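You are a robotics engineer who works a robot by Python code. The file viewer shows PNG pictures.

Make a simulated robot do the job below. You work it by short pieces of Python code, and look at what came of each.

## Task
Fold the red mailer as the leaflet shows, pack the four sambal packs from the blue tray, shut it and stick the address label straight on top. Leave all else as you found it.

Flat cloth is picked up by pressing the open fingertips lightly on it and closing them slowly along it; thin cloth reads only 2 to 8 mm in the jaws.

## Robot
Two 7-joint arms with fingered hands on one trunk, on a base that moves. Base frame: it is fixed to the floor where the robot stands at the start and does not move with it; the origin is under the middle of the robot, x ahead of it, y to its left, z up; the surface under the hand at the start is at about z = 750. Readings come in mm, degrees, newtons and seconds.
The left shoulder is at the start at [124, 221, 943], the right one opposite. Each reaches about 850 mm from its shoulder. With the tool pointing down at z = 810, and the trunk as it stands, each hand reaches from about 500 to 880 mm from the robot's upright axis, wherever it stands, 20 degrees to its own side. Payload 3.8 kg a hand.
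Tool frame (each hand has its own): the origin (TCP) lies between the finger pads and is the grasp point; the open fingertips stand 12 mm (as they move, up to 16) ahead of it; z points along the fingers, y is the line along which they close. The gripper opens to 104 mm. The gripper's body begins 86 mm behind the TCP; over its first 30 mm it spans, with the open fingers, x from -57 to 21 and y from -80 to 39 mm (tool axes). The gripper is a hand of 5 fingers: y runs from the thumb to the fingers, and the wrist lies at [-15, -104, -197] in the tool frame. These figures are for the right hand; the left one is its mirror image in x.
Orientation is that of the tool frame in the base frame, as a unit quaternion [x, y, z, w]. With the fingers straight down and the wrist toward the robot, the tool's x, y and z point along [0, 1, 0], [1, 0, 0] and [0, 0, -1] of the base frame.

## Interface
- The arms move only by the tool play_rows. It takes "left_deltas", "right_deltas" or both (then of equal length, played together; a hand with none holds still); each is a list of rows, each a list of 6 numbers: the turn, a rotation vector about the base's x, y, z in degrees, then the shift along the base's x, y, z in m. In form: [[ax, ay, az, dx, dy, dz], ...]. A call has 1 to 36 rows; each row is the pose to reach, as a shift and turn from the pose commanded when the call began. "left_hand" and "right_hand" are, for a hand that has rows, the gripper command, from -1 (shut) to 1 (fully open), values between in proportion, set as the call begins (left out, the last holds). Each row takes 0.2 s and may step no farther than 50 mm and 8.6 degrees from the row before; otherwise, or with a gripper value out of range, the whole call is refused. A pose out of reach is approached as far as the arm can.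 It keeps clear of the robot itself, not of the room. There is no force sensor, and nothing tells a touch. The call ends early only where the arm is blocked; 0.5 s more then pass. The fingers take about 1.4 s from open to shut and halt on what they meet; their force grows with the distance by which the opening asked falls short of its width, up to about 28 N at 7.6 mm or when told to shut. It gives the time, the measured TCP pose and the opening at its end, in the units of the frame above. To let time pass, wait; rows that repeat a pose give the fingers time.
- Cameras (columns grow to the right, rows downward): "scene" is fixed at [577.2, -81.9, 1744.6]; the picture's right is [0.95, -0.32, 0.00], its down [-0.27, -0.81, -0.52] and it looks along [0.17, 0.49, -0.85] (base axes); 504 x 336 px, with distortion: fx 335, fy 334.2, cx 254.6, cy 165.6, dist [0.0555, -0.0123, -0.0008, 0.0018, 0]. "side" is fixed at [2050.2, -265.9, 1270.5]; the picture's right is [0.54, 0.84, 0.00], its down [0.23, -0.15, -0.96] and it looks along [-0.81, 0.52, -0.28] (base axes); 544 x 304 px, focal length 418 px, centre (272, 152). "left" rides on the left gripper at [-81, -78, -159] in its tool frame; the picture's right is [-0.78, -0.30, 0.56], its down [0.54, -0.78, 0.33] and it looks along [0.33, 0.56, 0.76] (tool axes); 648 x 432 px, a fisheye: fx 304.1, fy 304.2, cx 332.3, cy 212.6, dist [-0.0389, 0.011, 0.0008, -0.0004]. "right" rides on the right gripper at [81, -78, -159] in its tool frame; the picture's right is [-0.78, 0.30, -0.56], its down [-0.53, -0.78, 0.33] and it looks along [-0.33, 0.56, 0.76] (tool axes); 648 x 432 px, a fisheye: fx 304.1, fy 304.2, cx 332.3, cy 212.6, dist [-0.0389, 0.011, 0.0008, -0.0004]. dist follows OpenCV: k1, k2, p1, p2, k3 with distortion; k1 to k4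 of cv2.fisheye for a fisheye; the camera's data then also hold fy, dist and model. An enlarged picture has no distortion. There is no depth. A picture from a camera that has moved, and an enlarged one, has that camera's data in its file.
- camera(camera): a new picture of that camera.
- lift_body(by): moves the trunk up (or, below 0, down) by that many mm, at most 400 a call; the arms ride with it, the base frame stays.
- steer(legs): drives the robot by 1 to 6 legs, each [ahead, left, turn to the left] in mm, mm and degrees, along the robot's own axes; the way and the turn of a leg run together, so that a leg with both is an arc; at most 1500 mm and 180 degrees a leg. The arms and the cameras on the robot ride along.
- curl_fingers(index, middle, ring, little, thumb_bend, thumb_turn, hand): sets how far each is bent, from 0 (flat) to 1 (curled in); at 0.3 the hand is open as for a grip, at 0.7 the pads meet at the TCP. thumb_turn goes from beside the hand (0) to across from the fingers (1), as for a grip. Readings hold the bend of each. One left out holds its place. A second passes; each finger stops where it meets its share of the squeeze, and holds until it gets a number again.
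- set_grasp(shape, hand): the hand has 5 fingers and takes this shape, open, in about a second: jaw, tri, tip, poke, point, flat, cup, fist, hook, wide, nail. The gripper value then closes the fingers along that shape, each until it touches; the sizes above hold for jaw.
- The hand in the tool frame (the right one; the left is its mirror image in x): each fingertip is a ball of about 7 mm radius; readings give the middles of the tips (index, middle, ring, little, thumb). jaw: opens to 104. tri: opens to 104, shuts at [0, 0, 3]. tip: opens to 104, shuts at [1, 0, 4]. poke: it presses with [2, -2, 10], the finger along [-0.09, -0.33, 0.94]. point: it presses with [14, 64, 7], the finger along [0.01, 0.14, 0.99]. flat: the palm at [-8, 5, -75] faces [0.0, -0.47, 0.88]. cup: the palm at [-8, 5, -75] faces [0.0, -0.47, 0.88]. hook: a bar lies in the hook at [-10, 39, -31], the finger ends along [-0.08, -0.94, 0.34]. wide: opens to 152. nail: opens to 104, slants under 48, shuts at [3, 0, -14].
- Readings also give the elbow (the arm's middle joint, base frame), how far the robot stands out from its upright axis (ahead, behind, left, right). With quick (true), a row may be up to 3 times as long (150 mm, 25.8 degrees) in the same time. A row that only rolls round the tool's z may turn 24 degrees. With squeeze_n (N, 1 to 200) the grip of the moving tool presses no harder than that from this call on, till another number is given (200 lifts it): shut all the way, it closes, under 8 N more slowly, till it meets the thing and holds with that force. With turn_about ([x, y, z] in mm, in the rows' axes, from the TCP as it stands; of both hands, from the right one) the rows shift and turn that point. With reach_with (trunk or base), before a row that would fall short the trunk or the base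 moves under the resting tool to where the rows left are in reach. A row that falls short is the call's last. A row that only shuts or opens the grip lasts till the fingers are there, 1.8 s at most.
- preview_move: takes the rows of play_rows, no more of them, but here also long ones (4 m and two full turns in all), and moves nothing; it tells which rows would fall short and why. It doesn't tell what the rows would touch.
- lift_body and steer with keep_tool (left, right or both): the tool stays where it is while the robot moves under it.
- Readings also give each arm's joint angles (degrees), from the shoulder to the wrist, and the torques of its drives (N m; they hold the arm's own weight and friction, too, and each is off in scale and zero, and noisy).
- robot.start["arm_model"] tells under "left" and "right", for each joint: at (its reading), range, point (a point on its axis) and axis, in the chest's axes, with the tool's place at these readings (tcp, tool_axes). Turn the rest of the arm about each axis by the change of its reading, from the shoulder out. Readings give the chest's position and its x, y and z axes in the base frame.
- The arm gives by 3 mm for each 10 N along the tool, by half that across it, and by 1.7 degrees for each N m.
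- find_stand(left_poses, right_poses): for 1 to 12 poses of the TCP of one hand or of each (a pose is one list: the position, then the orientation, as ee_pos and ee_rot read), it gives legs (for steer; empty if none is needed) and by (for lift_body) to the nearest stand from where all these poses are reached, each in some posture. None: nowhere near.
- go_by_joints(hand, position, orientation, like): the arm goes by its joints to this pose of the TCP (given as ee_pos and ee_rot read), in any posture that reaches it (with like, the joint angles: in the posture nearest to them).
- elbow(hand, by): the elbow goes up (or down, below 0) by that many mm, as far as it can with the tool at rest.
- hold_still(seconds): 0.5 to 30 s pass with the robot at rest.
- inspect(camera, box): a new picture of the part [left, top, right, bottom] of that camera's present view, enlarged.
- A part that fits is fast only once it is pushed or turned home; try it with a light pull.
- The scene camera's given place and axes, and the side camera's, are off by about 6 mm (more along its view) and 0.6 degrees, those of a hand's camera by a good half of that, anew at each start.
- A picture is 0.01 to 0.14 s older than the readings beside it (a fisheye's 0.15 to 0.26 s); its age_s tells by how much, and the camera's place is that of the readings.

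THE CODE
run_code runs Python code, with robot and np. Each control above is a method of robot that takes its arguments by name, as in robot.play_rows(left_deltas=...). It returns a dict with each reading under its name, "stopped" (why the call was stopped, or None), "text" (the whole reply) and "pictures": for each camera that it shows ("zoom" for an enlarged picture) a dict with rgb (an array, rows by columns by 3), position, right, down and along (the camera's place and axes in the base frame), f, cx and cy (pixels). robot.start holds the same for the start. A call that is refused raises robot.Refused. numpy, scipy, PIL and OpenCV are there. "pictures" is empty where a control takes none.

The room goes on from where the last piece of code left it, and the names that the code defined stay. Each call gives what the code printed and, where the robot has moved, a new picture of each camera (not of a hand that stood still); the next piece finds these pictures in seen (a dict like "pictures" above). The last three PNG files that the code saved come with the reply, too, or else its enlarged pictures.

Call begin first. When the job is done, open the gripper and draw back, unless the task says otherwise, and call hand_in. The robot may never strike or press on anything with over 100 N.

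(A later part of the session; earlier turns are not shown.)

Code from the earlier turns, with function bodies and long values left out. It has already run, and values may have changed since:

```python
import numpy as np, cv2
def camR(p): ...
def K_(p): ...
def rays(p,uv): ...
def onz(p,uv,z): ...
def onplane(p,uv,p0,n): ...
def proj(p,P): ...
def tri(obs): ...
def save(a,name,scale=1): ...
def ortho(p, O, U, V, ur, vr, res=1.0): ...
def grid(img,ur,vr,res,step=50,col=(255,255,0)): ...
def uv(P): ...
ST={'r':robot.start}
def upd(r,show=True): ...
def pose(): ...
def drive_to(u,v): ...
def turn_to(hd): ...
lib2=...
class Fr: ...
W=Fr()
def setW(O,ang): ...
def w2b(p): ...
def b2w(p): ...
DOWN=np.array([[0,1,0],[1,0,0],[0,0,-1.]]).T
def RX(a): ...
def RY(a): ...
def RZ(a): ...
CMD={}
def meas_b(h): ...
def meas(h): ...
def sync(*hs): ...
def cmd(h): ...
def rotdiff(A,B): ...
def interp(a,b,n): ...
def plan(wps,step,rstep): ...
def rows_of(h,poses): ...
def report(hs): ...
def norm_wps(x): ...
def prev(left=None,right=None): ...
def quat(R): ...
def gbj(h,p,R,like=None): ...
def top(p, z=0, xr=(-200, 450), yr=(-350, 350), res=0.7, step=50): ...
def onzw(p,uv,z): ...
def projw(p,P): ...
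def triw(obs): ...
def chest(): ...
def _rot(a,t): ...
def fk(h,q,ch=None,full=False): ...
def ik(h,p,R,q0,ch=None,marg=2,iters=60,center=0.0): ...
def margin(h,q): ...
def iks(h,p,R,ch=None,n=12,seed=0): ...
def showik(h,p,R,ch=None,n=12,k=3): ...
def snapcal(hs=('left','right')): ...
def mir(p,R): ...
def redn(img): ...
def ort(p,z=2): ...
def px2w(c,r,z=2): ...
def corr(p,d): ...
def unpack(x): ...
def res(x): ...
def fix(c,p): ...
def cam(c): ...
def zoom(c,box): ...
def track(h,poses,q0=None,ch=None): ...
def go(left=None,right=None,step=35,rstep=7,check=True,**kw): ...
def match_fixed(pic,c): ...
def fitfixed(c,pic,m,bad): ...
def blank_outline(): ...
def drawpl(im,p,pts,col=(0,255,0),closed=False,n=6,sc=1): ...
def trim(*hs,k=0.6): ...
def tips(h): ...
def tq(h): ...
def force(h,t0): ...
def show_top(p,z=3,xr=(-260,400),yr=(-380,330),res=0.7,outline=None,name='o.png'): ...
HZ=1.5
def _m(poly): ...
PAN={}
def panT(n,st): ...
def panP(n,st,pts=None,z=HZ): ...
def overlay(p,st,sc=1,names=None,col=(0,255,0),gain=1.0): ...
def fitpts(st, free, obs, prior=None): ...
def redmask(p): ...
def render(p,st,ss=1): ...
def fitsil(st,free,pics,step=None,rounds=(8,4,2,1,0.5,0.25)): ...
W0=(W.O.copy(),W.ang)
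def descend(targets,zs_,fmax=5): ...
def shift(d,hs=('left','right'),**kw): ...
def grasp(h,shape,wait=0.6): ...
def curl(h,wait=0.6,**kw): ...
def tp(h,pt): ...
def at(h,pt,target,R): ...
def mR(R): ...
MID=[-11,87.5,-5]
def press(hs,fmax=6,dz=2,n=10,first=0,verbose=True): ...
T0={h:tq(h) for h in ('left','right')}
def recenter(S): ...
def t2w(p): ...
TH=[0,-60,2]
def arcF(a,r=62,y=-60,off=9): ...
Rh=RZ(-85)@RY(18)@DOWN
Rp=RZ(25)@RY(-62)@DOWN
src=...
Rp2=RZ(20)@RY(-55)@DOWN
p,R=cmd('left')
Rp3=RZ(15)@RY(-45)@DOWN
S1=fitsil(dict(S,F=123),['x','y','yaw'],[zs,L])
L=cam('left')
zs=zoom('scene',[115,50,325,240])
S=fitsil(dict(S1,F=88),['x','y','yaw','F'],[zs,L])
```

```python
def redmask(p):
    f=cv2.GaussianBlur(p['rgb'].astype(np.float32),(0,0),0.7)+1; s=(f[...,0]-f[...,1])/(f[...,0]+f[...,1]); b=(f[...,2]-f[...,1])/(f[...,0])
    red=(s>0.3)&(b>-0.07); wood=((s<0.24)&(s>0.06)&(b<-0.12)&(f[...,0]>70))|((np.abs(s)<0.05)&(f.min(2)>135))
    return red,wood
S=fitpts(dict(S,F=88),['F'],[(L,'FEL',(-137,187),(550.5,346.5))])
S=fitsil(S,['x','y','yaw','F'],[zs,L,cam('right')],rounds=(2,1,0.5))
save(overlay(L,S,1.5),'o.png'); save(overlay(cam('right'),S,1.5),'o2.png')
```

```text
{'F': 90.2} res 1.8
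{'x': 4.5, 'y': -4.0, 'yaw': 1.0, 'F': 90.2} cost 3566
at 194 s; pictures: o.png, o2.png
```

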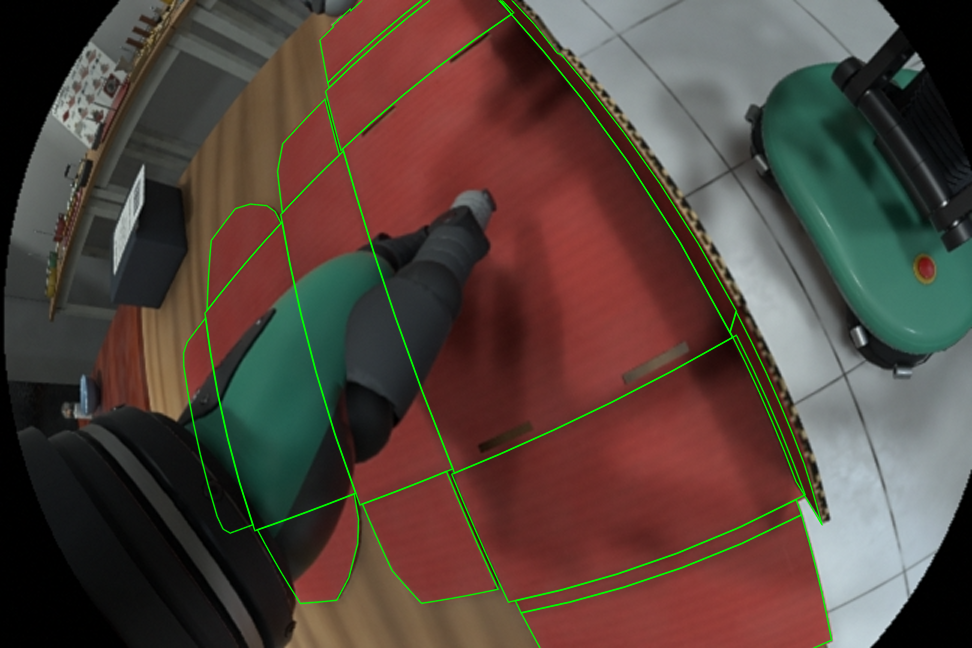

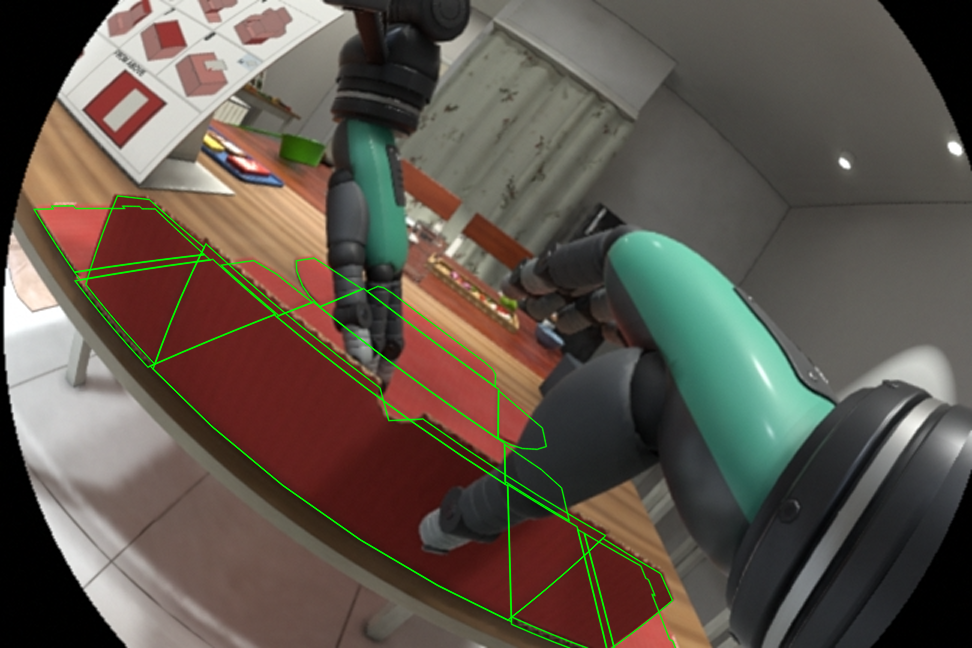

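```python
lib5=r'''
MCP=np.array([[7,33,-79],[-11,37,-79],[-29,33,-79],[-46,22,-84.]])
FL=np.array([[45,24,16],[47,26,17],[45,25,16],[38,20,15.]])
def finger(i,tip):
    m=MCP[i]; d=np.array(tip)-m; L=FL[i]; D=np.hypot(d[1],d[2])
    bs=np.radians(np.linspace(0,110,56)); ang=np.stack([0*bs,bs,1.72*bs],1)
    ex=(np.cos(ang)*L).sum(1); ey=(np.sin(ang)*L).sum(1); k=np.argmin(np.abs(np.hypot(ex,ey)-D))
    a0=np.arctan2(d[2],d[1])-np.arctan2(ey[k],ex[k]); sc=D/np.hypot(ex[k],ey[k])
    P=[m]; cum=np.cumsum(L)/L.sum(); y,z=m[1],m[2]
    for j in range(3):
        y+=sc*L[j]*np.cos(a0+ang[k,j]); z+=sc*L[j]*np.sin(a0+ang[k,j]); P.append(np.array([m[0]+d[0]*cum[j],y,z]))
    return P
CMC=np.array([4,-14,-103.])
def thumb(tip):
    d=np.array(tip)-CMC; D=np.linalg.norm(d); e=d/D; L=np.array([52,42,25.])
    out=np.array([0,-1,-0.3]) if tip[0]<25 else np.array([0.6,-0.6,-0.5])
    o=out-(out@e)*e; o/=np.linalg.norm(o)
    bs=np.radians(np.linspace(0,100,51)); ang=np.stack([0*bs,0.3*bs,1.3*bs],1)
    ex=(np.cos(ang)*L).sum(1); ey=(np.sin(ang)*L).sum(1); k=np.argmin(np.abs(np.hypot(ex,ey)-D))
    a0=np.arctan2(ey[k],ex[k]); sc=D/np.hypot(ex[k],ey[k]); P=[CMC]
    for j in range(3): P.append(P[-1]+sc*L[j]*(np.cos(a0-ang[k,j])*e+np.sin(a0-ang[k,j])*o))
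    return P
def hand_caps(tp5):
    C=[]
    for i,n in enumerate('imrl'):
        P=finger(i,tp5[i])
        for j,r in enumerate((8.5,7.5,7.3)): C.append((n+str(j),P[j],P[j+1],r))
    P=thumb(tp5[4])
    for j,r in enumerate((17,10,8)): C.append(('t'+str(j),P[j],P[j+1],r))
    for x0,x1,y0 in ((4,-3,22),(-17,-15,24),(-40,-29,14)): C.append(('palm',np.array([x0,y0,-88.]),np.array([x1,-38,-125.]),17))
    C.append(('wrist',np.array([-15,-62,-141.]),np.array([-15,-104,-197.]),36))
    C.append(('cam',np.array([84,-84,-167.]),np.array([88,-90,-176.]),21))
    C.append(('camarm',np.array([84,-88,-174.]),np.array([10,-84,-168.]),9))
    return C
def spheres(h,tp5=None,ds=8):
    if tp5 is None:
        tp5=np.array(ST['r'][h+'_fingertips'],float)
        if h=='left': tp5=tp5*[-1,1,1]
    P=[];Rr=[];N=[]
    for n,a,b,r in hand_caps(np.array(tp5,float)):
        k=max(2,int(np.ceil(np.linalg.norm(b-a)/max(ds,r*0.8)))+1)
        for t in np.linspace(0,1,k): P.append(a+(b-a)*t); Rr.append(r); N.append(n)
    P=np.array(P)
    if h=='left': P=P*[-1,1,1]
    return P,np.array(Rr),np.array(N)
def arm_spheres(pts):
    P=np.vstack([np.linspace(pts[3],pts[5],9),np.linspace(pts[2],pts[3],5)]); return P,np.r_[52,45,38,36,36,36,38,42,45,55,50,45,45,52.]
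def draw_hand(im,p,h,pose=None,sph=None,sc=1,col=(0,255,255)):
    P,Rr,N=sph or spheres(h); pp,R=pose or meas(h); Pw=P@R.T+pp
    q=(projw(p,Pw)+0.5)*sc-0.5; d=np.linalg.norm(w2b(Pw)-p['position'],axis=1)
    m=np.zeros(im.shape[:2],np.uint8)
    for (u,v),r,dd in zip(q,Rr,d):
        if dd>r+30 and abs(u)<5000 and abs(v)<5000: cv2.circle(m,(int(u),int(v)),int(round(r/dd*p['f']*sc)),255,-1)
    cs_,_=cv2.findContours(m,cv2.RETR_LIST,cv2.CHAIN_APPROX_NONE); cv2.drawContours(im,cs_,-1,col,1); return im
def poly_dist(n,st,P):
    R,t=panT(n,st); Q=(P-t)@R; poly=np.array(PAN[n][3],float); a=poly; b=np.roll(poly,-1,0); e=b-a
    w=Q[:,None,:2]-a[None]; tt=np.clip((w*e).sum(2)/(e*e).sum(1),0,1); d2=np.linalg.norm(w-tt[...,None]*e,axis=2).min(1)
    y=Q[:,1:2]; cr=((a[:,1]>y)!=(b[:,1]>y))&(Q[:,0:1]<a[:,0]+(y-a[:,1])*e[:,0]/np.where(e[:,1]==0,1e-9,e[:,1]))
    d2=np.where(cr.sum(1)%2==1,0,d2)
    return np.hypot(d2,Q[:,2]-HZ)-1.5
def w2t(P):
    a=np.radians(W0[1]); R=np.array([[np.cos(a),-np.sin(a),0],[np.sin(a),np.cos(a),0],[0,0,1.]]); return (w2b(P)-W0[0])@R
def boxd(Q,lo,hi): return np.linalg.norm(np.maximum(np.maximum(np.array(lo)-Q,Q-np.array(hi)),0),axis=1)
def env_dist(P):
    Q=w2t(P); o={}
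    o['table']=boxd(Q,[-212,-362,-200],[1200,780,0])
    o['printer']=boxd(Q,[168,-335,0],[310,-180,75])
    a=np.array([-72,0,0.]); u=np.array([0.495,0,0.869]); nn=np.array([0.869,0,-0.495]); L=np.c_[(Q-a)@u,Q[:,1],(Q-a)@nn]
    o['stand']=np.minimum(boxd(L,[0,303,-2],[320,735,4]),boxd(Q,[-72,303,0],[120,735,4]))
    o['glass']=boxd(Q,[400,80,0],[520,330,125])
    return o
def clear(h,pose,st,sph,q=None,skip=(),pans=None,other=None):
    # returns list of (clearance,part,obstacle)
    P,Rr,N=sph; pp,R=pose; Pw=P@R.T+pp; out=[]
    if q is not None:
        pts=fk(h,q,None,True)[2] if not isinstance(q,tuple) else q[0]
        A,Ar=arm_spheres(pts); Pw=np.vstack([Pw,A]); Rr=np.r_[Rr,Ar]; N=np.r_[N,['arm']*len(A)]
    D={n:poly_dist(n,st,Pw) for n in (PAN if pans is None else pans)} if st is not None else {}
    D.update(env_dist(Pw))
    if other is not None: D['other']=(np.linalg.norm(Pw[:,None]-other[0][None],axis=2)-other[1]).min(1)
    for n,d in D.items():
        d=d-Rr
        for parts,obs in skip:
            if n in obs: d=np.where(np.isin(N,parts),999,d)
        k=d.argmin(); out.append((round(float(d[k]),1),str(N[k]),n))
    out.sort(); return out
def placed(h,pose=None,sph=None,q=None):
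    P,Rr,N=sph or spheres(h); pp,R=pose or meas(h); Pw=P@R.T+pp
    if pose is None: q=ST['r'][h+'_joint angles']
    if q is not None:
        A,Ar=arm_spheres(fk(h,q,None,True)[2]); Pw=np.vstack([Pw,A]); Rr=np.r_[Rr,Ar]
    return Pw,Rr
'''
open('lib5.py','w').write(lib5); exec(lib5)
a=zoom('right',[180,0,330,290]); im=draw_hand(np.ascontiguousarray(a['rgb']).copy(),a,'left')
go(left=(cmd('left')[0]+[0,20,90],None),right=at('right',TH,[-130,-60,140],RZ(15)@RY(-30)@DOWN),quiet=True); trim()
b=zoom('side',[240,70,370,170]); im2=np.ascontiguousarray(b['rgb']).copy(); im2=cv2.resize(im2,None,fx=2,fy=2)
for h in ('left','right'): draw_hand(im2,b,h,sc=2)
c=zoom('left',[330,0,600,200]); im3=draw_hand(np.ascontiguousarray(c['rgb']).copy(),c,'right')
d=cam('right'); im4=draw_hand(np.ascontiguousarray(d['rgb']).copy(),d,'right')
save(np.hstack([im,im3]),'o.png'); save(im2,'o2.png'); save(im4,'o3.png')
```

```text
at 196 s; pictures: scene, right, left, side, o.png, o2.png, o3.png
```

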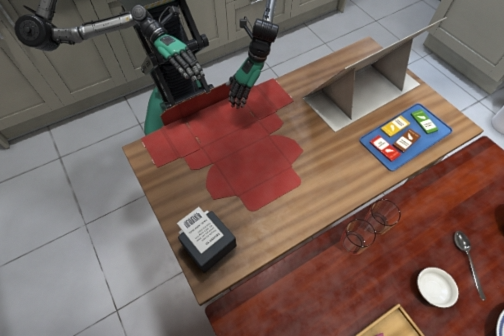

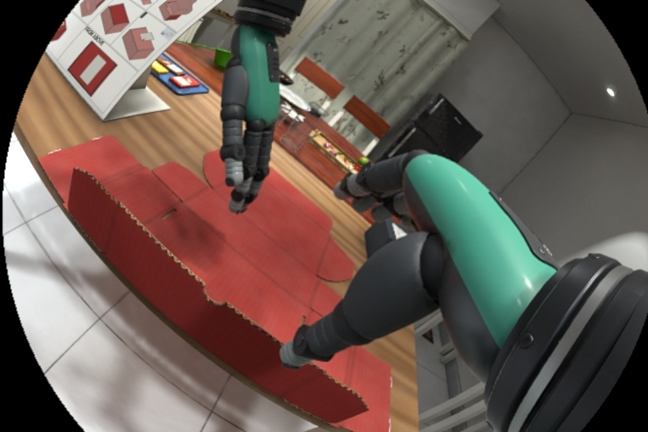

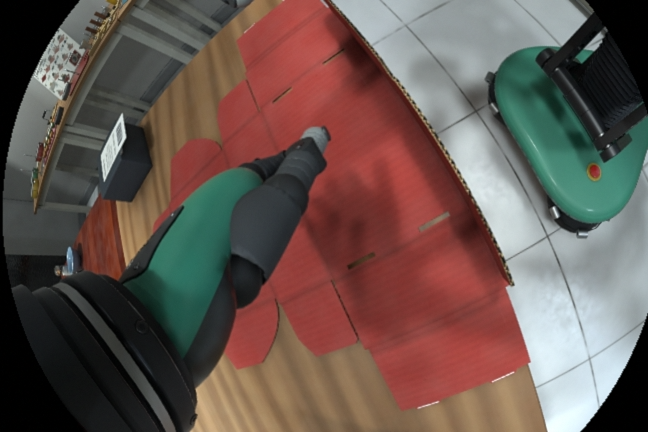

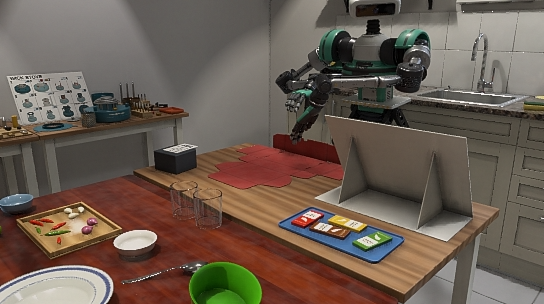

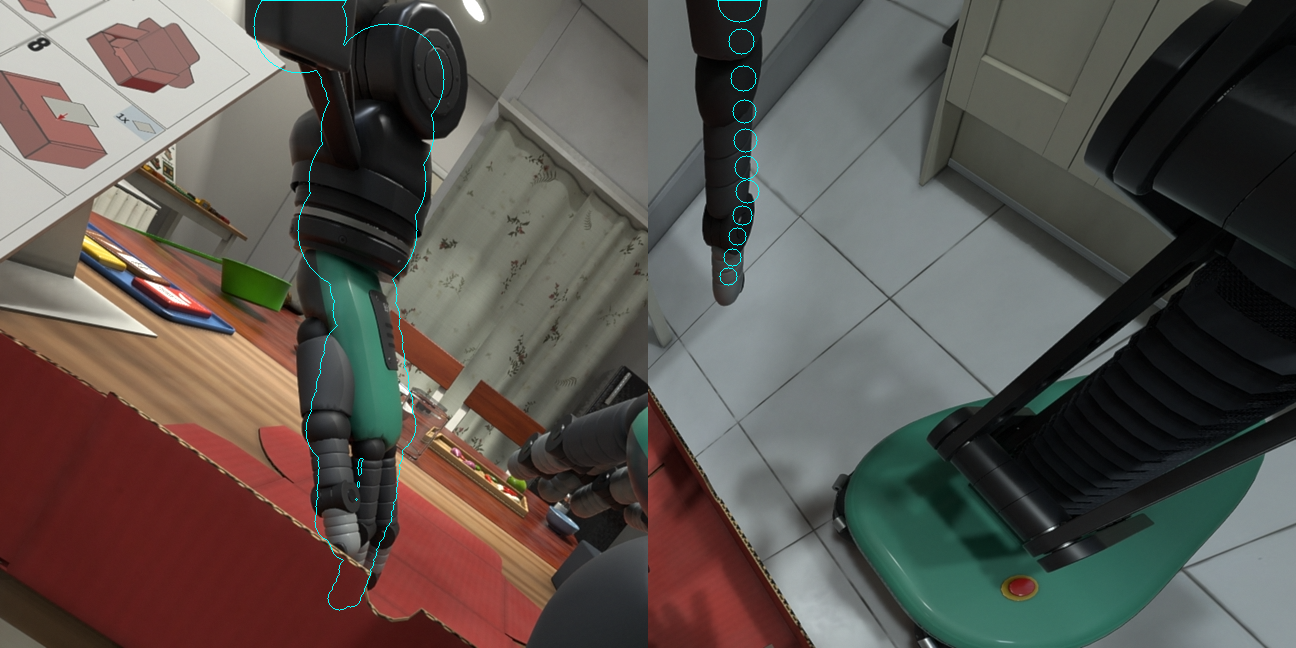

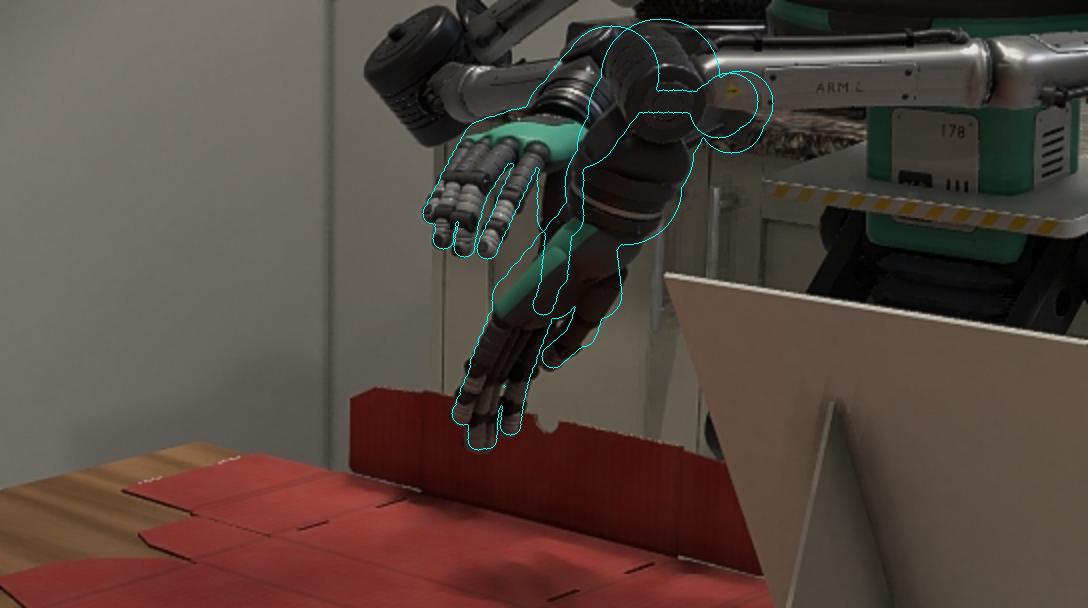

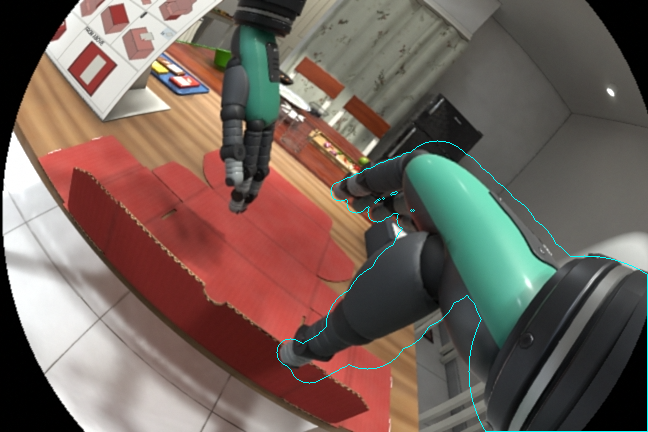

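```python
CMC=np.array([4,-18,-103.]); exec(lib5[lib5.index('def thumb('):lib5.index('def hand_caps')].replace('[52,42,25.]','[50,40,24.]'))
S=recenter(S); print(S, 'robot',b2w([*pose()[:2],0]),pose()[2]-W.ang,'chest',b2w(chest()[0]))
SH={'flat':[[13.0,96.4,-25.0],[-10.8,105.9,-20.4],[-33.3,97.8,-23.7],[-55.7,76.1,-35.8],[40.7,57.3,-47.1]],
    'pad':[[8.8,81.7,-10.6],[-11,87.5,-5],[-29.2,79.0,-8.2],[-50.6,67.9,-28.1],[40.7,57.3,-47.1]],
    'open':[[6,59,3],[-11,59,4],[-28,60,0],[-43,57,-19],[0,-60,2]],
    'shut':[[6,7,4],[-11,7,4],[-27,8,0],[-42,10,-12],[0,-8,3]]}
def nrm(v): v=np.array(v,float); return v/np.linalg.norm(v)
def orient(f,n,ft=(0,0.766,0.643),nt=(0,-0.643,0.766)):
    f=nrm(f); n=nrm(np.array(n,float)-(np.array(n,float)@f)*f); ft=nrm(ft); nt=nrm(np.array(nt,float)-(np.array(nt,float)@ft)*ft)
    return np.c_[f,n,np.cross(f,n)]@np.c_[ft,nt,np.cross(ft,nt)].T
def chest_at(dx=0,dy=0,dh=0,dz=0):
    cp,cR=chest(); x,y,h=pose(); o=np.array([x,y,0]); Rr=RZ(dh)
    return o+W.R@np.array([dx,dy,0])+Rr@(cp-o)+[0,0,dz],Rr@cR
sphF=spheres('right',SH['flat'])
def backpose(th,r,y,beta,gam,roll=0,off=9):
    t=np.radians(th); d=np.array([np.cos(t),0,np.sin(t)]); m=np.array([np.sin(t),0,-np.cos(t)])
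    f=np.array([0,1,0])-np.tan(np.radians(beta))*m-np.tan(np.radians(gam))*d
    tr=np.radians(th-roll); R=orient(f,[np.sin(tr),0,-np.cos(tr)])
    return at('right',SH['flat'][1],np.array([76.5,y,1.5])+r*d+off*m,R)
seq=[(12,130,-105,-12,-10,0),(25,125,-95,-5,-5,0),(45,115,-85,10,5,0),(65,100,-80,18,12,0),(90,90,-80,20,15,0),(110,75,-80,20,10,0),(125,72,-80,20,0,0)]
for dx,dy,dh in ((0,0,0),(100,0,0),(100,-100,0),(100,-200,20)):
    ch=chest_at(dx,dy,dh); print(dx,dy,dh)
    o=iks('right',*backpose(*seq[3]),ch,n=10)
    for mg,q0,_ in o[:2]:
        for sq in seq:
            ps=backpose(*sq); q,ep,er,pts=ik('right',*ps,q0,ch,center=0.2)
            print('  ',sq[0],'e %.0f %.0f'%(ep,er),q.round(),clear('right',ps,dict(S,B=sq[0]),sphF,q=(pts,),skip=[(['m2'],['lid','B'])])[:3])
        print()
```

```text
{'x': 0, 'y': 0, 'yaw': 0, 'F': 90.2} robot [-541.3   41.4 -758.5] -0.8499999999999943 chest [-539.5   36.3  432.7]
0 0 0
100 0 0
100 -100 0
100 -200 20
at 196 s; pictures: none, as the robot has not moved
```

```python
LT=np.array([[55,87,959,24.0],[164,36,1089,12.7],[264,2,1192,5.7]])
def chest_for(x,y,hd,trav):
    # robot axis at W (x,y), heading hd rel. W, trunk travel above lowest
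    cx,cz,pt=[np.interp(trav,LT[:,0],LT[:,k]) for k in (1,2,3)]
    Rb=RZ(W.ang+hd); o=w2b([x,y,0]); o[2]=0
    return o+Rb@np.array([cx,0,0])+[0,0,cz],Rb@RY(pt)
print(ST['r']['trunk travel left (down, up)'],chest_for(-541.3,41.4,-0.85,264)[0]-chest()[0])
def evalseq(h,poses,ch,states=None,sph=None,skip=(),k0=None,n=8,top=1,other=None):
    k0=len(poses)//2 if k0 is None else k0
    o=iks(h,*poses[k0],ch,n=n); res_=[]
    for mg,q0,_ in o[:3]:
        out=[None]*len(poses)
        for rng in (range(k0,len(poses)),range(k0,-1,-1)):
            q=q0
            for i in rng:
                q,ep,er,pts=ik(h,*poses[i],q,ch,center=0.2); out[i]=(q,ep,er,pts)
        res_.append((max(o_[1] for o_ in out)+3*max(o_[2] for o_ in out)-0.1*min(margin(h,o_[0]) for o_ in out),out))
    res_.sort(key=lambda t:t[0])
    if not res_: print('   none')
    for sc_,out in res_[:top]:
        for i,(q,ep,er,pts) in enumerate(out):
            print('  ',i,'e %.0f %.0f'%(ep,er),q.round(),'elb',pts[3].round(),clear(h,poses[i],states[i],sph,q=(pts,),skip=skip,other=other)[:3] if states else '')
    return res_
for cfg in ((-450,0,0,164),(-450,-150,0,164),(-450,-200,20,164),(-450,-330,30,200)):
    print(cfg); evalseq('right',[backpose(*s_) for s_ in seq],chest_for(*cfg),[dict(S,B=s_[0]) for s_ in seq],sphF,[(['m2'],['lid','B'])],top=2)
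```

```text
[-263.0, 193.0] [5.  1.  0.8]
(-450, 0, 0, 164)
   none
(-450, -150, 0, 164)
   none
(-450, -200, 20, 164)
   0 e 0 0 [ 55.  55. -64.  77. -33.  33.  75.] elb [ -99. -545.  188.] [(-9.9, 'm0', 'WR'), (-9.6, 't1', 'BER'), (-1.8, 't1', 'table')]
   1 e 0 0 [ 52.  50. -58.  71. -26.  40.  53.] elb [ -98. -529.  174.] [(-13.6, 'cam', 'table'), (-9.5, 'i0', 'WR'), (-0.4, 'm1', 'lid')]
   2 e 0 0 [ 61.  40. -59.  52. -23.  63.  28.] elb [ -69. -475.  173.] [(-21.0, 'cam', 'table'), (2.0, 'i1', 'WR'), (2.8, 'm1', 'lid')]
   3 e 0 0 [ 68.  42. -67.  56. -24.  66.  14.] elb [ -55. -478.  198.] [(-10.5, 'cam', 'table'), (5.1, 'm1', 'lid'), (5.4, 'i1', 'WR')]
   4 e 0 0 [ 63.  53. -59.  81. -36.  53.   6.] elb [ -79. -532.  207.] [(5.5, 'r2', 'lid'), (6.0, 'i2', 'B'), (7.2, 'i1', 'BER')]
   5 e 0 0 [ 51.  57. -50.  94. -37.  45. -14.] elb [-108. -559.  194.] [(5.5, 'r2', 'lid'), (5.7, 'm1', 'B'), (7.7, 'i1', 'BER')]
   6 e 0 0 [ 41.  54. -42.  94. -32.  49. -38.] elb [-125. -557.  168.] [(5.6, 'r2', 'lid'), (5.7, 'm1', 'B'), (7.8, 'r1', 'WR')]
   0 e 0 0 [ 53.  54. -62.  77. -35.  33.  76.] elb [-101. -544.  185.] [(-9.9, 'm0', 'WR'), (-9.6, 't1', 'BER'), (-1.8, 't1', 'table')]
   1 e 0 0 [ 50.  49. -54.  71. -30.  41.  55.] elb [-101. -528.  167.] [(-13.6, 'cam', 'table'), (-9.5, 'i0', 'WR'), (-0.4, 'm1', 'lid')]
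   2 e 0 0 [ 58.  38. -53.  52. -29.  64.  30.] elb [ -73. -472.  165.] [(-21.0, 'cam', 'table'), (2.0, 'i1', 'WR'), (2.8, 'm1', 'lid')]
   3 e 0 0 [ 63.  39. -54.  56. -35.  68.  18.] elb [ -64. -472.  180.] [(-10.5, 'cam', 'table'), (5.1, 'm1', 'lid'), (5.4, 'i1', 'WR')]
   4 e 0 0 [ 59.  51. -52.  81. -42.  55.   8.] elb [ -84. -529.  194.] [(5.5, 'r2', 'lid'), (6.0, 'i2', 'B'), (7.2, 'i1', 'BER')]
   5 e 0 0 [ 48.  56. -46.  94. -41.  46. -12.] elb [-111. -556.  186.] [(5.5, 'r2', 'lid'), (5.7, 'm1', 'B'), (7.7, 'i1', 'BER')]
   6 e 0 0 [ 40.  53. -40.  94. -35.  50. -37.] elb [-128. -555.  163.] [(5.6, 'r2', 'lid'), (5.7, 'm1', 'B'), (7.8, 'r1', 'WR')]
(-450, -330, 30, 200)
   0 e 0 0 [ 52.  48. -67.  71. -26.  22.  69.] elb [ -53. -585.  208.] [(-9.9, 'm0', 'WR'), (-9.6, 't1', 'BER'), (-1.8, 't1', 'table')]
   1 e 0 0 [ 49.  43. -58.  65. -22.  30.  47.] elb [ -60. -570.  190.] [(-13.6, 'cam', 'table'), (-9.5, 'i0', 'WR'), (-0.4, 'm1', 'lid')]
   2 e 0 0 [ 58.  33. -58.  42. -20.  56.  23.] elb [ -42. -507.  197.] [(-21.0, 'cam', 'table'), (2.0, 'i1', 'WR'), (2.8, 'm1', 'lid')]
   3 e 0 0 [ 65.  35. -68.  47. -20.  59.   9.] elb [ -27. -510.  223.] [(-10.5, 'cam', 'table'), (5.1, 'm1', 'lid'), (5.4, 'i1', 'WR')]
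   4 e 0 0 [ 59.  47. -61.  75. -37.  42.   4.] elb [ -36. -572.  229.] [(5.5, 'r2', 'lid'), (6.0, 'i2', 'B'), (7.2, 'i1', 'BER')]
   5 e 0 0 [ 48.  50. -53.  88. -41.  34. -15.] elb [ -59. -599.  209.] [(5.5, 'r2', 'lid'), (5.7, 'm1', 'B'), (7.7, 'i1', 'BER')]
   6 e 0 0 [ 38.  45. -42.  87. -38.  39. -39.] elb [ -82. -595.  176.] [(5.6, 'r2', 'lid'), (5.7, 'm1', 'B'), (7.8, 'r1', 'WR')]
   0 e 0 0 [ 50.  47. -64.  71. -31.  22.  72.] elb [ -57. -585.  203.] [(-9.9, 'm0', 'WR'), (-9.6, 't1', 'BER'), (-1.8, 't1', 'table')]
   1 e 0 0 [ 46.  42. -53.  65. -29.  31.  51.] elb [ -66. -568.  181.] [(-13.6, 'cam', 'table'), (-9.5, 'i0', 'WR'), (-0.4, 'm1', 'lid')]
   2 e 0 0 [ 55.  31. -50.  42. -29.  58.  26.] elb [ -48. -504.  187.] [(-21.0, 'cam', 'table'), (2.0, 'i1', 'WR'), (2.8, 'm1', 'lid')]
   3 e 0 0 [ 59.  32. -52.  47. -36.  61.  15.] elb [ -38. -505.  203.] [(-10.5, 'cam', 'table'), (5.1, 'm1', 'lid'), (5.4, 'i1', 'WR')]
   4 e 0 0 [ 54.  45. -52.  75. -45.  45.   8.] elb [ -44. -569.  212.] [(5.5, 'r2', 'lid'), (6.0, 'i2', 'B'), (7.2, 'i1', 'BER')]
   5 e 0 0 [ 45.  48. -47.  88. -47.  36. -11.] elb [ -65. -596.  197.] [(5.5, 'r2', 'lid'), (5.7, 'm1', 'B'), (7.7, 'i1', 'BER')]
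   6 e 0 0 [ 37.  43. -39.  87. -41.  40. -37.] elb [ -87. -592.  169.] [(5.6, 'r2', 'lid'), (5.7, 'm1', 'B'), (7.8, 'r1', 'WR')]
at 196 s; pictures: none, as the robot has not moved
```

```python
from scipy.optimize import minimize
CFG=(-460,-200,20,164); ch=chest_for(*CFG)
def backpose(th,r,y,beta,gam,roll=0,off=9):
    t=np.radians(th); d=np.array([np.cos(t),0,np.sin(t)]); m=np.array([np.sin(t),0,-np.cos(t)])
    f=np.array([0,1,0])-np.tan(np.radians(beta))*m-np.tan(np.radians(gam))*d
    tr=np.radians(th-roll); R=orient(f,[np.sin(tr),0,-np.cos(tr)])
    T=np.array(SH['flat'][:3]); k=np.argmin((T@R.T)@m); T0_=T[1]+R.T@m*(((T[k]-T[1])@R.T)@m)
    return at('right',T0_,np.array([76.5,y,1.5])+r*d+off*m,R)
seq=[]
prevx=np.array([-3,0,0.]); q=np.array([55,55,-64,77,-33,33,75.])
for th,r,y in ((20,130,-80),(35,120,-75),(50,110,-75),(65,100,-75),(80,85,-75),(95,70,-75),(110,66,-75),(128,66,-75)):
    st=dict(S,B=th)
    def cost(x):
        ps=backpose(th,r,y,*x); c=clear('right',ps,st,sphF,skip=[(['m2','i2','m1','i1','r2','r1'],['lid','B'])],pans=['B','lid','WR','BER','SR','IR'])
        pen=sum(max(0,(14 if o=='table' else 8)-d)**2 for d,_,o in c)
        qq,ep,er,pts=ik('right',*ps,q,ch,iters=15)
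        return pen+0.01*x[2]**2+0.01*np.sum((x-prevx)**2)+ep+0.3*max(0,45-qq[3])
    so=minimize(cost,prevx,method='Nelder-Mead',options=dict(initial_simplex=prevx+np.r_[[np.zeros(3)],np.eye(3)*10],maxfev=120,xatol=0.5,fatol=0.1))
    prevx=so.x; seq.append((th,r,y,*so.x.round())); q=ik('right',*backpose(*seq[-1]),q,ch,center=0.1)[0]
print([tuple(float(v) for v in s_) for s_ in seq])
evalseq('right',[backpose(*s_) for s_ in seq],ch,[dict(S,B=s_[0]) for s_ in seq],sphF,[(['m2','i2'],['lid','B'])]);
print('left pinch'); evalseq('left',[([-76,30,z],RY(-10)@DOWN) for z in (55,110,180)],ch);
```

```text
[(20.0, 130.0, -80.0, -21.0, 16.0, 9.0), (35.0, 120.0, -75.0, -81.0, 15.0, -4.0), (50.0, 110.0, -75.0, -82.0, 9.0, -4.0), (65.0, 100.0, -75.0, -83.0, 8.0, -4.0), (80.0, 85.0, -75.0, -81.0, 17.0, -8.0), (95.0, 70.0, -75.0, -88.0, 27.0, -14.0), (110.0, 66.0, -75.0, -114.0, 47.0, -4.0), (128.0, 66.0, -75.0, -114.0, 47.0, -2.0)]
   0 e 0 0 [ 59.  25. -21.  51.  84. -80. -92.] elb [ -75. -419.  156.] [(-8.7, 'l0', 'WR'), (-8.3, 'i1', 'lid'), (5.3, 't1', 'BER')]
   1 e 0 0 [  60.   21.  -42.  100.   11. -101.  -68.] elb [ -78. -389.  147.] [(-7.8, 'm1', 'lid'), (7.7, 'i2', 'WR'), (14.0, 'i1', 'B')]
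   2 e 0 0 [ 39.   9. -34. 113. -24. -98. -77.] elb [-161. -357.   73.] [(-7.7, 'm1', 'lid'), (3.8, 'i1', 'B'), (8.6, 'i2', 'WR')]
   3 e 0 0 [ 25.   6. -39. 120. -48. -86. -76.] elb [-229. -364.   42.] [(-7.7, 'm1', 'lid'), (-2.9, 'i1', 'B'), (8.2, 'i2', 'WR')]
   4 e 0 0 [ 18.  13. -46. 121. -66. -74. -76.] elb [-256. -408.   35.] [(-7.3, 'r2', 'lid'), (-4.5, 'i1', 'B'), (6.9, 'i2', 'WR')]
   5 e 0 0 [ 18.  11. -56. 105. -94. -75. -87.] elb [-263. -400.   33.] [(-17.8, 'palm', 'F'), (-7.8, 'r2', 'B'), (-3.0, 'r2', 'lid')]
   6 e 0 0 [  79.   17.  -46.   45.   93. -100. -166.] elb [ -38. -351.  228.] [(7.5, 'r2', 'lid'), (8.4, 'r2', 'B'), (21.3, 'i2', 'BER')]
   7 e 0 0 [  77.   33.  -57.   80.   93.  -84. -152.] elb [ -41. -432.  226.] [(8.1, 'r2', 'lid'), (8.7, 'r2', 'B'), (20.3, 'i2', 'BER')]
left pinch
   0 e 0 0 [-48. 133.  41. 140.  25. -53. 101.] elb [-349.  289.  406.] 
   1 e 3 1 [-38. 131.  44. 142.  41. -51.  93.] elb [-374.  287.  437.] 
   2 e 3 1 [-25. 129.  47. 142.  61. -50.  82.] elb [-410.  281.  468.]
at 196 s; pictures: none, as the robot has not moved
```

```python
seq=[(18,125,-85,-6,0,0),(30,120,-80,2,5,10),(45,110,-75,10,14,22),(60,100,-75,15,18,28),(75,88,-75,16,18,28),(92,72,-75,18,15,25),(110,66,-75,18,10,25),(128,66,-75,18,5,25)]
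CFG=(-455,-190,22,164); ch=chest_for(*CFG)
evalseq('right',[backpose(*s_) for s_ in seq],ch,[dict(S,B=s_[0]) for s_ in seq],sphF,[(['m2','i2'],['lid','B'])]);
sphLs=spheres('left',SH['shut']); sphLp=spheres('left',SH['pad'])
for ro in (30,50):
    print('left pinch',ro); evalseq('left',[([-76,60,z],RX(-ro)@RY(5)@DOWN) for z in (55,110,180)],ch,[dict(S,z=z-55) for z in (55,110,180)],sphLs,[(['m2','i2','r2','t2','l2'],['F'])]);
print('holder'); Rh=RZ(-85)@RY(18)@DOWN
evalseq('left',[at('left',MID,[15,-20,10],Rh)],ch,[dict(S,B=95)],sphLp,[(['m2','i2','r2'],['base'])]);
for yaw,pit in ((-30,0),(-30,15),(-50,0),(-50,15),(0,10)):
    print(yaw,pit); evalseq('left',[at('left',MID,[-20,-20,10],RZ(yaw)@RY(pit)@DOWN)],ch,[dict(S,B=128)],sphLp,[(['m2','i2','r2'],['base'])]);
```

```text
0 e 0 0 [ 54.  48. -56.  63. -34.  50.  63.] elb [ -85. -495.  173.] [(-9.5, 'r0', 'WR'), (-4.3, 'i1', 'lid'), (-4.2, 'cam', 'table')]
   1 e 0 0 [ 58.  43. -56.  53. -31.  62.  56.] elb [ -72. -468.  171.] [(-6.9, 'i0', 'WR'), (-6.6, 'cam', 'table'), (-4.2, 'i1', 'lid')]
   2 e 0 0 [ 67.  38. -61.  43. -35.  75.  54.] elb [ -50. -435.  189.] [(-1.6, 'i1', 'lid'), (-1.5, 'i1', 'WR'), (1.3, 't1', 'BER')]
   3 e 0 0 [ 69.  42. -63.  52. -38.  73.  51.] elb [ -50. -455.  202.] [(-0.1, 'i1', 'WR'), (-0.1, 'i1', 'lid'), (2.8, 't1', 'BER')]
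   4 e 0 0 [ 66.  51. -63.  71. -39.  61.  44.] elb [ -65. -500.  213.] [(0.2, 'i1', 'B'), (0.2, 'i1', 'lid'), (0.4, 'i1', 'WR')]
   5 e 0 0 [ 58.  56. -56.  83. -42.  52.  29.] elb [ -87. -527.  205.] [(0.6, 'i1', 'B'), (2.4, 'i1', 'BER'), (9.3, 'm1', 'lid')]
   6 e 0 0 [ 48.  60. -48.  93. -41.  43.  12.] elb [-110. -551.  198.] [(0.8, 'i1', 'B'), (2.9, 'i1', 'BER'), (12.0, 'm1', 'lid')]
   7 e 0 0 [ 38.  62. -41. 100. -38.  38.  -9.] elb [-130. -565.  191.] [(0.8, 'i1', 'B'), (3.5, 'i1', 'BER'), (9.2, 't1', 'SR')]
left pinch 30
   0 e 0 0 [ 50.  63. -50. 124.  75. -52.  36.] elb [-461.  315.  212.] [(4.1, 'i1', 'F'), (7.1, 'l1', 'FEL'), (30.6, 'r2', 'base')]
   1 e 0 0 [ 59.  65. -50. 126.  81. -57.  39.] elb [-454.  323.  234.] [(4.1, 'i1', 'F'), (7.1, 'l1', 'FEL'), (30.6, 'r2', 'base')]
   2 e 0 0 [ 68.  64. -47. 126.  88. -65.  43.] elb [-439.  327.  254.] [(4.1, 'i1', 'F'), (7.1, 'l1', 'FEL'), (30.6, 'r2', 'base')]
left pinch 50
   0 e 0 0 [ 26.  53. -25. 115.  93. -55.  18.] elb [-487.  277.  146.] [(-0.9, 'palm', 'FEL'), (4.1, 'i1', 'F'), (19.7, 'l2', 'base')]
   1 e 0 0 [ 34.  58. -27. 119.  97. -55.  25.] elb [-480.  298.  177.] [(-0.9, 'palm', 'FEL'), (4.1, 'i1', 'F'), (19.7, 'l2', 'base')]
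   2 e 0 0 [ 41.  58. -23. 121.  99. -62.  33.] elb [-463.  304.  189.] [(-0.9, 'palm', 'FEL'), (4.1, 'i1', 'F'), (19.7, 'l2', 'base')]
holder
   0 e 0 0 [ 94.  33. -90.  89. -82.  73. 126.] elb [-278.  263.  284.] [(-0.4, 'arm', 'T'), (2.7, 'm2', 'table'), (7.3, 'arm', 'lid')]
-30 0
   0 e 0 0 [ 52.  54. -62. 131.  48. -61.  19.] elb [-429.  298.  183.] [(-8.8, 't2', 'F'), (2.7, 'm2', 'table'), (14.8, 'm1', 'base')]
-30 15
   0 e 0 0 [ 75.  46. -75. 125.  62. -75.  24.] elb [-356.  295.  224.] [(-18.6, 'arm', 'T'), (-9.4, 't1', 'F'), (2.7, 'm2', 'table')]
-50 0
   0 e 0 0 [ 54.  54. -58. 121.  72. -59. -17.] elb [-422.  300.  188.] [(-6.8, 't2', 'F'), (2.7, 'm2', 'table'), (9.2, 'arm', 'T')]
-50 15
   0 e 0 0 [ 74.  47. -72. 117.  73. -74.  -6.] elb [-357.  296.  223.] [(-37.6, 'arm', 'T'), (-14.2, 'wrist', 'lid'), (-9.0, 't2', 'F')]
0 10
   0 e 0 0 [ 74.  39. -82. 131.  42. -86.  66.] elb [-329.  274.  208.] [(-0.6, 't1', 'F'), (2.7, 'm2', 'table'), (15.9, 'm1', 'base')]
at 196 s; pictures: none, as the robot has not moved
```

```python
def stand(x,y,hd):
    X,Y,h=pose(); T=w2b([x,y,0]); d=T[:2]-np.array([X,Y]); hr=np.radians(h)
    a=d[0]*np.cos(hr)+d[1]*np.sin(hr); l=-d[0]*np.sin(hr)+d[1]*np.cos(hr); legs=[]
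    if np.hypot(a,l)>5: legs.append([float(a),float(l),0])
    dh=W.ang+hd-h
    if abs(dh)>1: legs.append([0,0,float(dh)])
    r=upd(robot.steer(legs=legs)); sync(); print('robot at',b2w([*pose()[:2],0])[:2],'hd %.1f'%(pose()[2]-W.ang),r['stands out'],r['trunk travel left (down, up)'])
go(left=([-60,150,290],RZ(-30)@RY(-15)@DOWN),right=([-60,-150,290],RZ(30)@RY(-15)@DOWN))
grasp('left','jaw',0); grasp('right','flat',0.8)
r=upd(robot.lift_body(by=-99)); sync(); report(['left','right'])
stand(-455,-190,22); report(['left','right'])
```

```text
left at [-58.5 146.3 289.6] err [ 1.5 -3.7 -0.4] rot 0.3 w 38.1 q [76, 66, -65, 130, 58, -58, 40] elb [-354.  511.  392.]
right at [ -60.1 -150.6  290.1] err [-0.1 -0.6  0.1] rot 0.5 w 101.4 q [56, 73, -42, 128, 69, -55, 22] elb [-414. -459.  378.]
left jaw [[-5.8, 59.0, 3.1], [11.0, 60.2, 3.9], [27.3, 59.9, 0.2], [45.2, 59.7, -21.4], [-6.9, -52.5, 3.5]] [0.31, 0.3, 0.29, 0.27, 0.32, 0.89]
right flat [[10.7, 91.8, -20.4], [-10.8, 106.3, -19.4], [-32.5, 97.0, -22.8], [-54.7, 73.3, -33.1], [40.8, 57.0, -46.9]] [0.02, 0.0, 0.0, 0.03, 0.7, 0.0]
left at [-59.3 148.3 192.5] err [0. 0. 0.] rot 0.0 w 101.9 q [59, 62, -36, 138, 56, -69, 36] elb [-335.  505.  232.]
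right at [ -60.4 -151.4  190.6] err [0. 0. 0.] rot 0.0 w 0.0 q [46, 75, -22, 135, 69, -59, 24] elb [-403. -463.  259.]
robot at [-454.6 -194.5] hd 21.9 [587.0, 362.0, 545.0, 576.0] [-163.0, 293.0]
left at [-54.3  96.3 189.1] err [0. 0. 0.] rot 0.0 w 101.9 q [59, 62, -37, 138, 56, -69, 36] elb [-441.  322.  232.]
right at [  60.7 -180.5  188.9] err [0. 0. 0.] rot 0.0 w 0.0 q [46, 75, -23, 135, 69, -59, 24] elb [-138. -604.  258.]
at 206 s; pictures: scene, right, left, side
```

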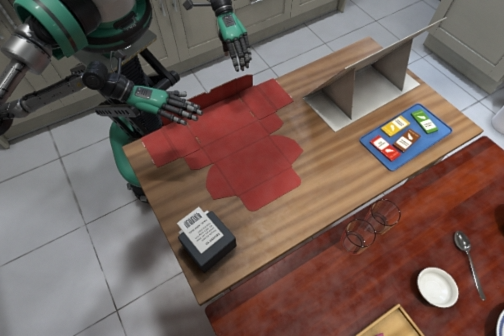

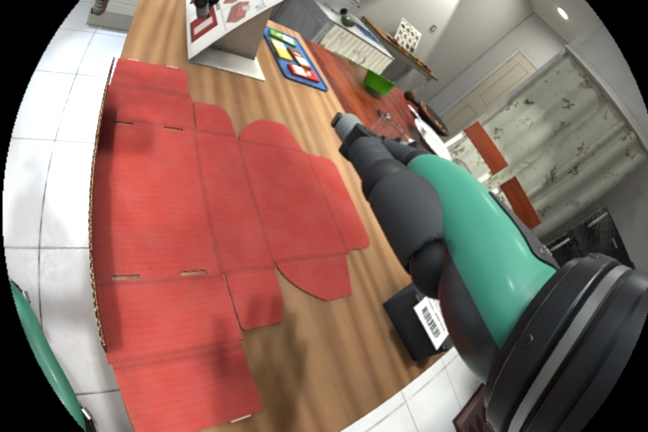

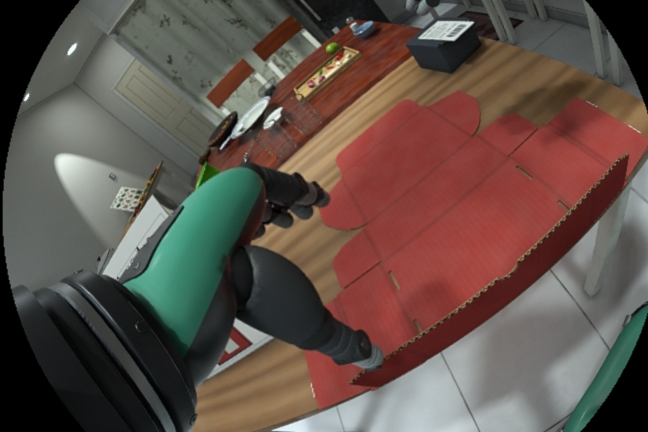

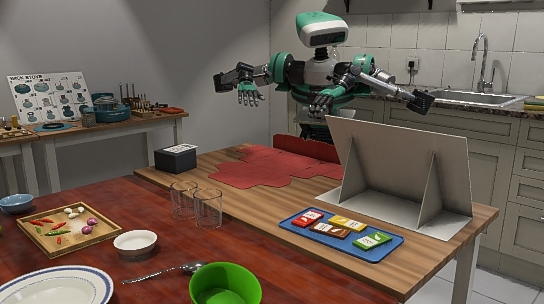

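```python
def look(st,free,box=(115,30,325,240),hands=('left','right'),rounds=(4,2,1,0.5),show=('scene',),sc=1.5,extra=()):
    pics={'scene':zoom('scene',box)}
    for h in hands: pics[h]=cam(h)
    for k,b in extra: pics[k]=zoom(k,b)
    s=fitsil(st,free,list(pics.values()),rounds=rounds) if free else st
    for i,k in enumerate(show): save(overlay(pics[k],s,sc),f'o{i}.png')
    global PICS; PICS=pics
    return s
S=look(S,['x','y','yaw','F'],show=())
Rq=RX(-30)@RY(5)@DOWN
pre=at('right',SH['flat'][1],[195,-210,60],orient([0.3,1,-0.25],[0,0,-1]))
go(left=([-76+S['x'],25,120],Rq),right=pre,lh=-0.1); trim()
go(left=([-76+S['x'],25,52],Rq),step=15); trim('left',k=0.4)
go(left=(None,None),lh=-1,squeeze_n=18,hold=4)
print(tips('left'))
```

```text
{'x': -1, 'y': 0.5, 'yaw': 0.3, 'F': 91.7} cost 3913
left at [-77.   23.9 120.2] err [ 0.  -1.1  0.2] rot 0.2 w 46.4 q [50, 55, -39, 129, 73, -67, 45] elb [-431.  303.  190.]
right at [ 158.9 -287.1   -6.7] err [-1.1  1.8 -1.1] rot 0.4 w 0.0 q [21, 68, -22, 90, 131, -43, -79] elb [-169. -603.  204.]
left at [-77.4  26.1  52.5] err [-0.4  1.1  0.5] rot 0.3 w 46.4 q [43, 56, -42, 126, 67, -59, 41] elb [-449.  296.  172.]
left at [-77.3  25.9  52.8] err [-0.2  0.4  0.6] rot 0.1 w 0.1 q [43, 56, -42, 126, 67, -59, 40] elb [-449.  296.  172.]
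[[-73.   17.8  52.5]
 [-74.2  32.1  43.8]
 [-74.7  50.   38.7]
 [-75.   69.3  42.9]
 [-86.6  24.4  51.8]]
at 212 s; pictures: scene, right, left, side, 238_zoom.png
```

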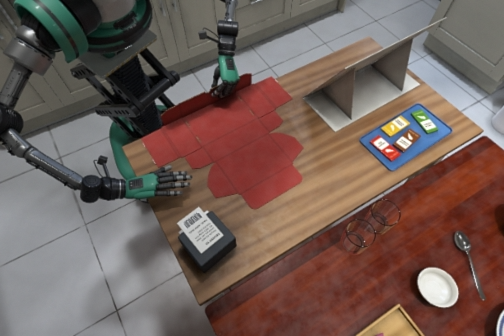

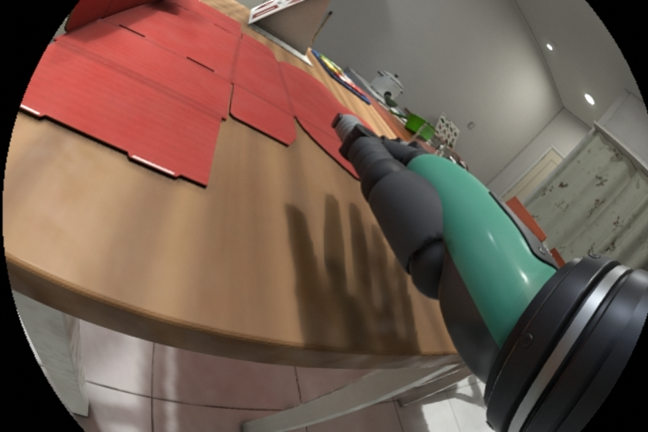

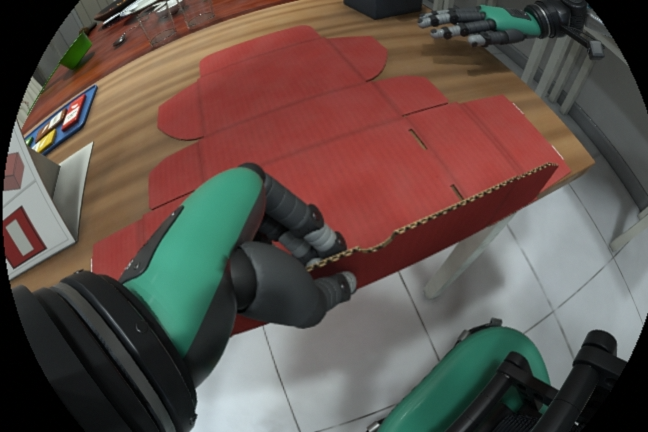

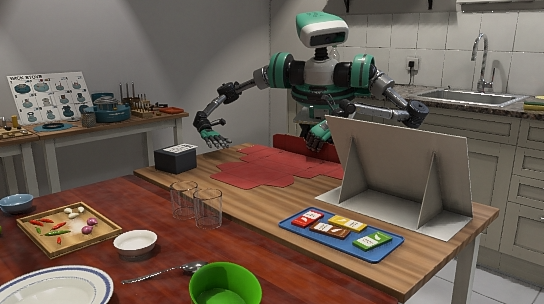

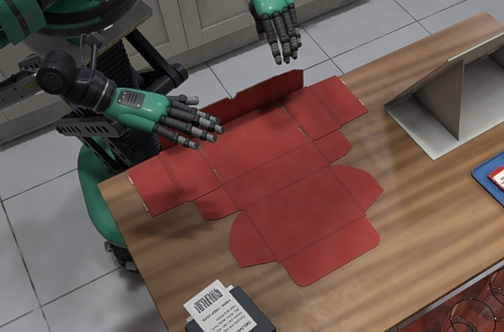

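```python
p,R=cmd('left')
go(left=[(p+[2,0,30],R),(p+[14,0,90],RY(6)@R)],step=10,hold=2)
S1=look(dict(S,z=72,pitch=11,x=3),['x','y','yaw','z','pitch','roll','F','B'],show=('right','left'))
```

```text
left at [-60.4  27.3 142.5] err [2.7 1.8 0.3] rot 0.3 w 0.1 q [58, 49, -40, 122, 77, -77, 46] elb [-391.  295.  190.]
{'x': 1.5, 'y': -1.5, 'yaw': 2.4, 'z': 71.0, 'pitch': 11.8, 'roll': 0.4, 'F': 89.7, 'B': 0.5} cost 3882
at 215 s; pictures: scene, left, side, o0.png, o1.png
```

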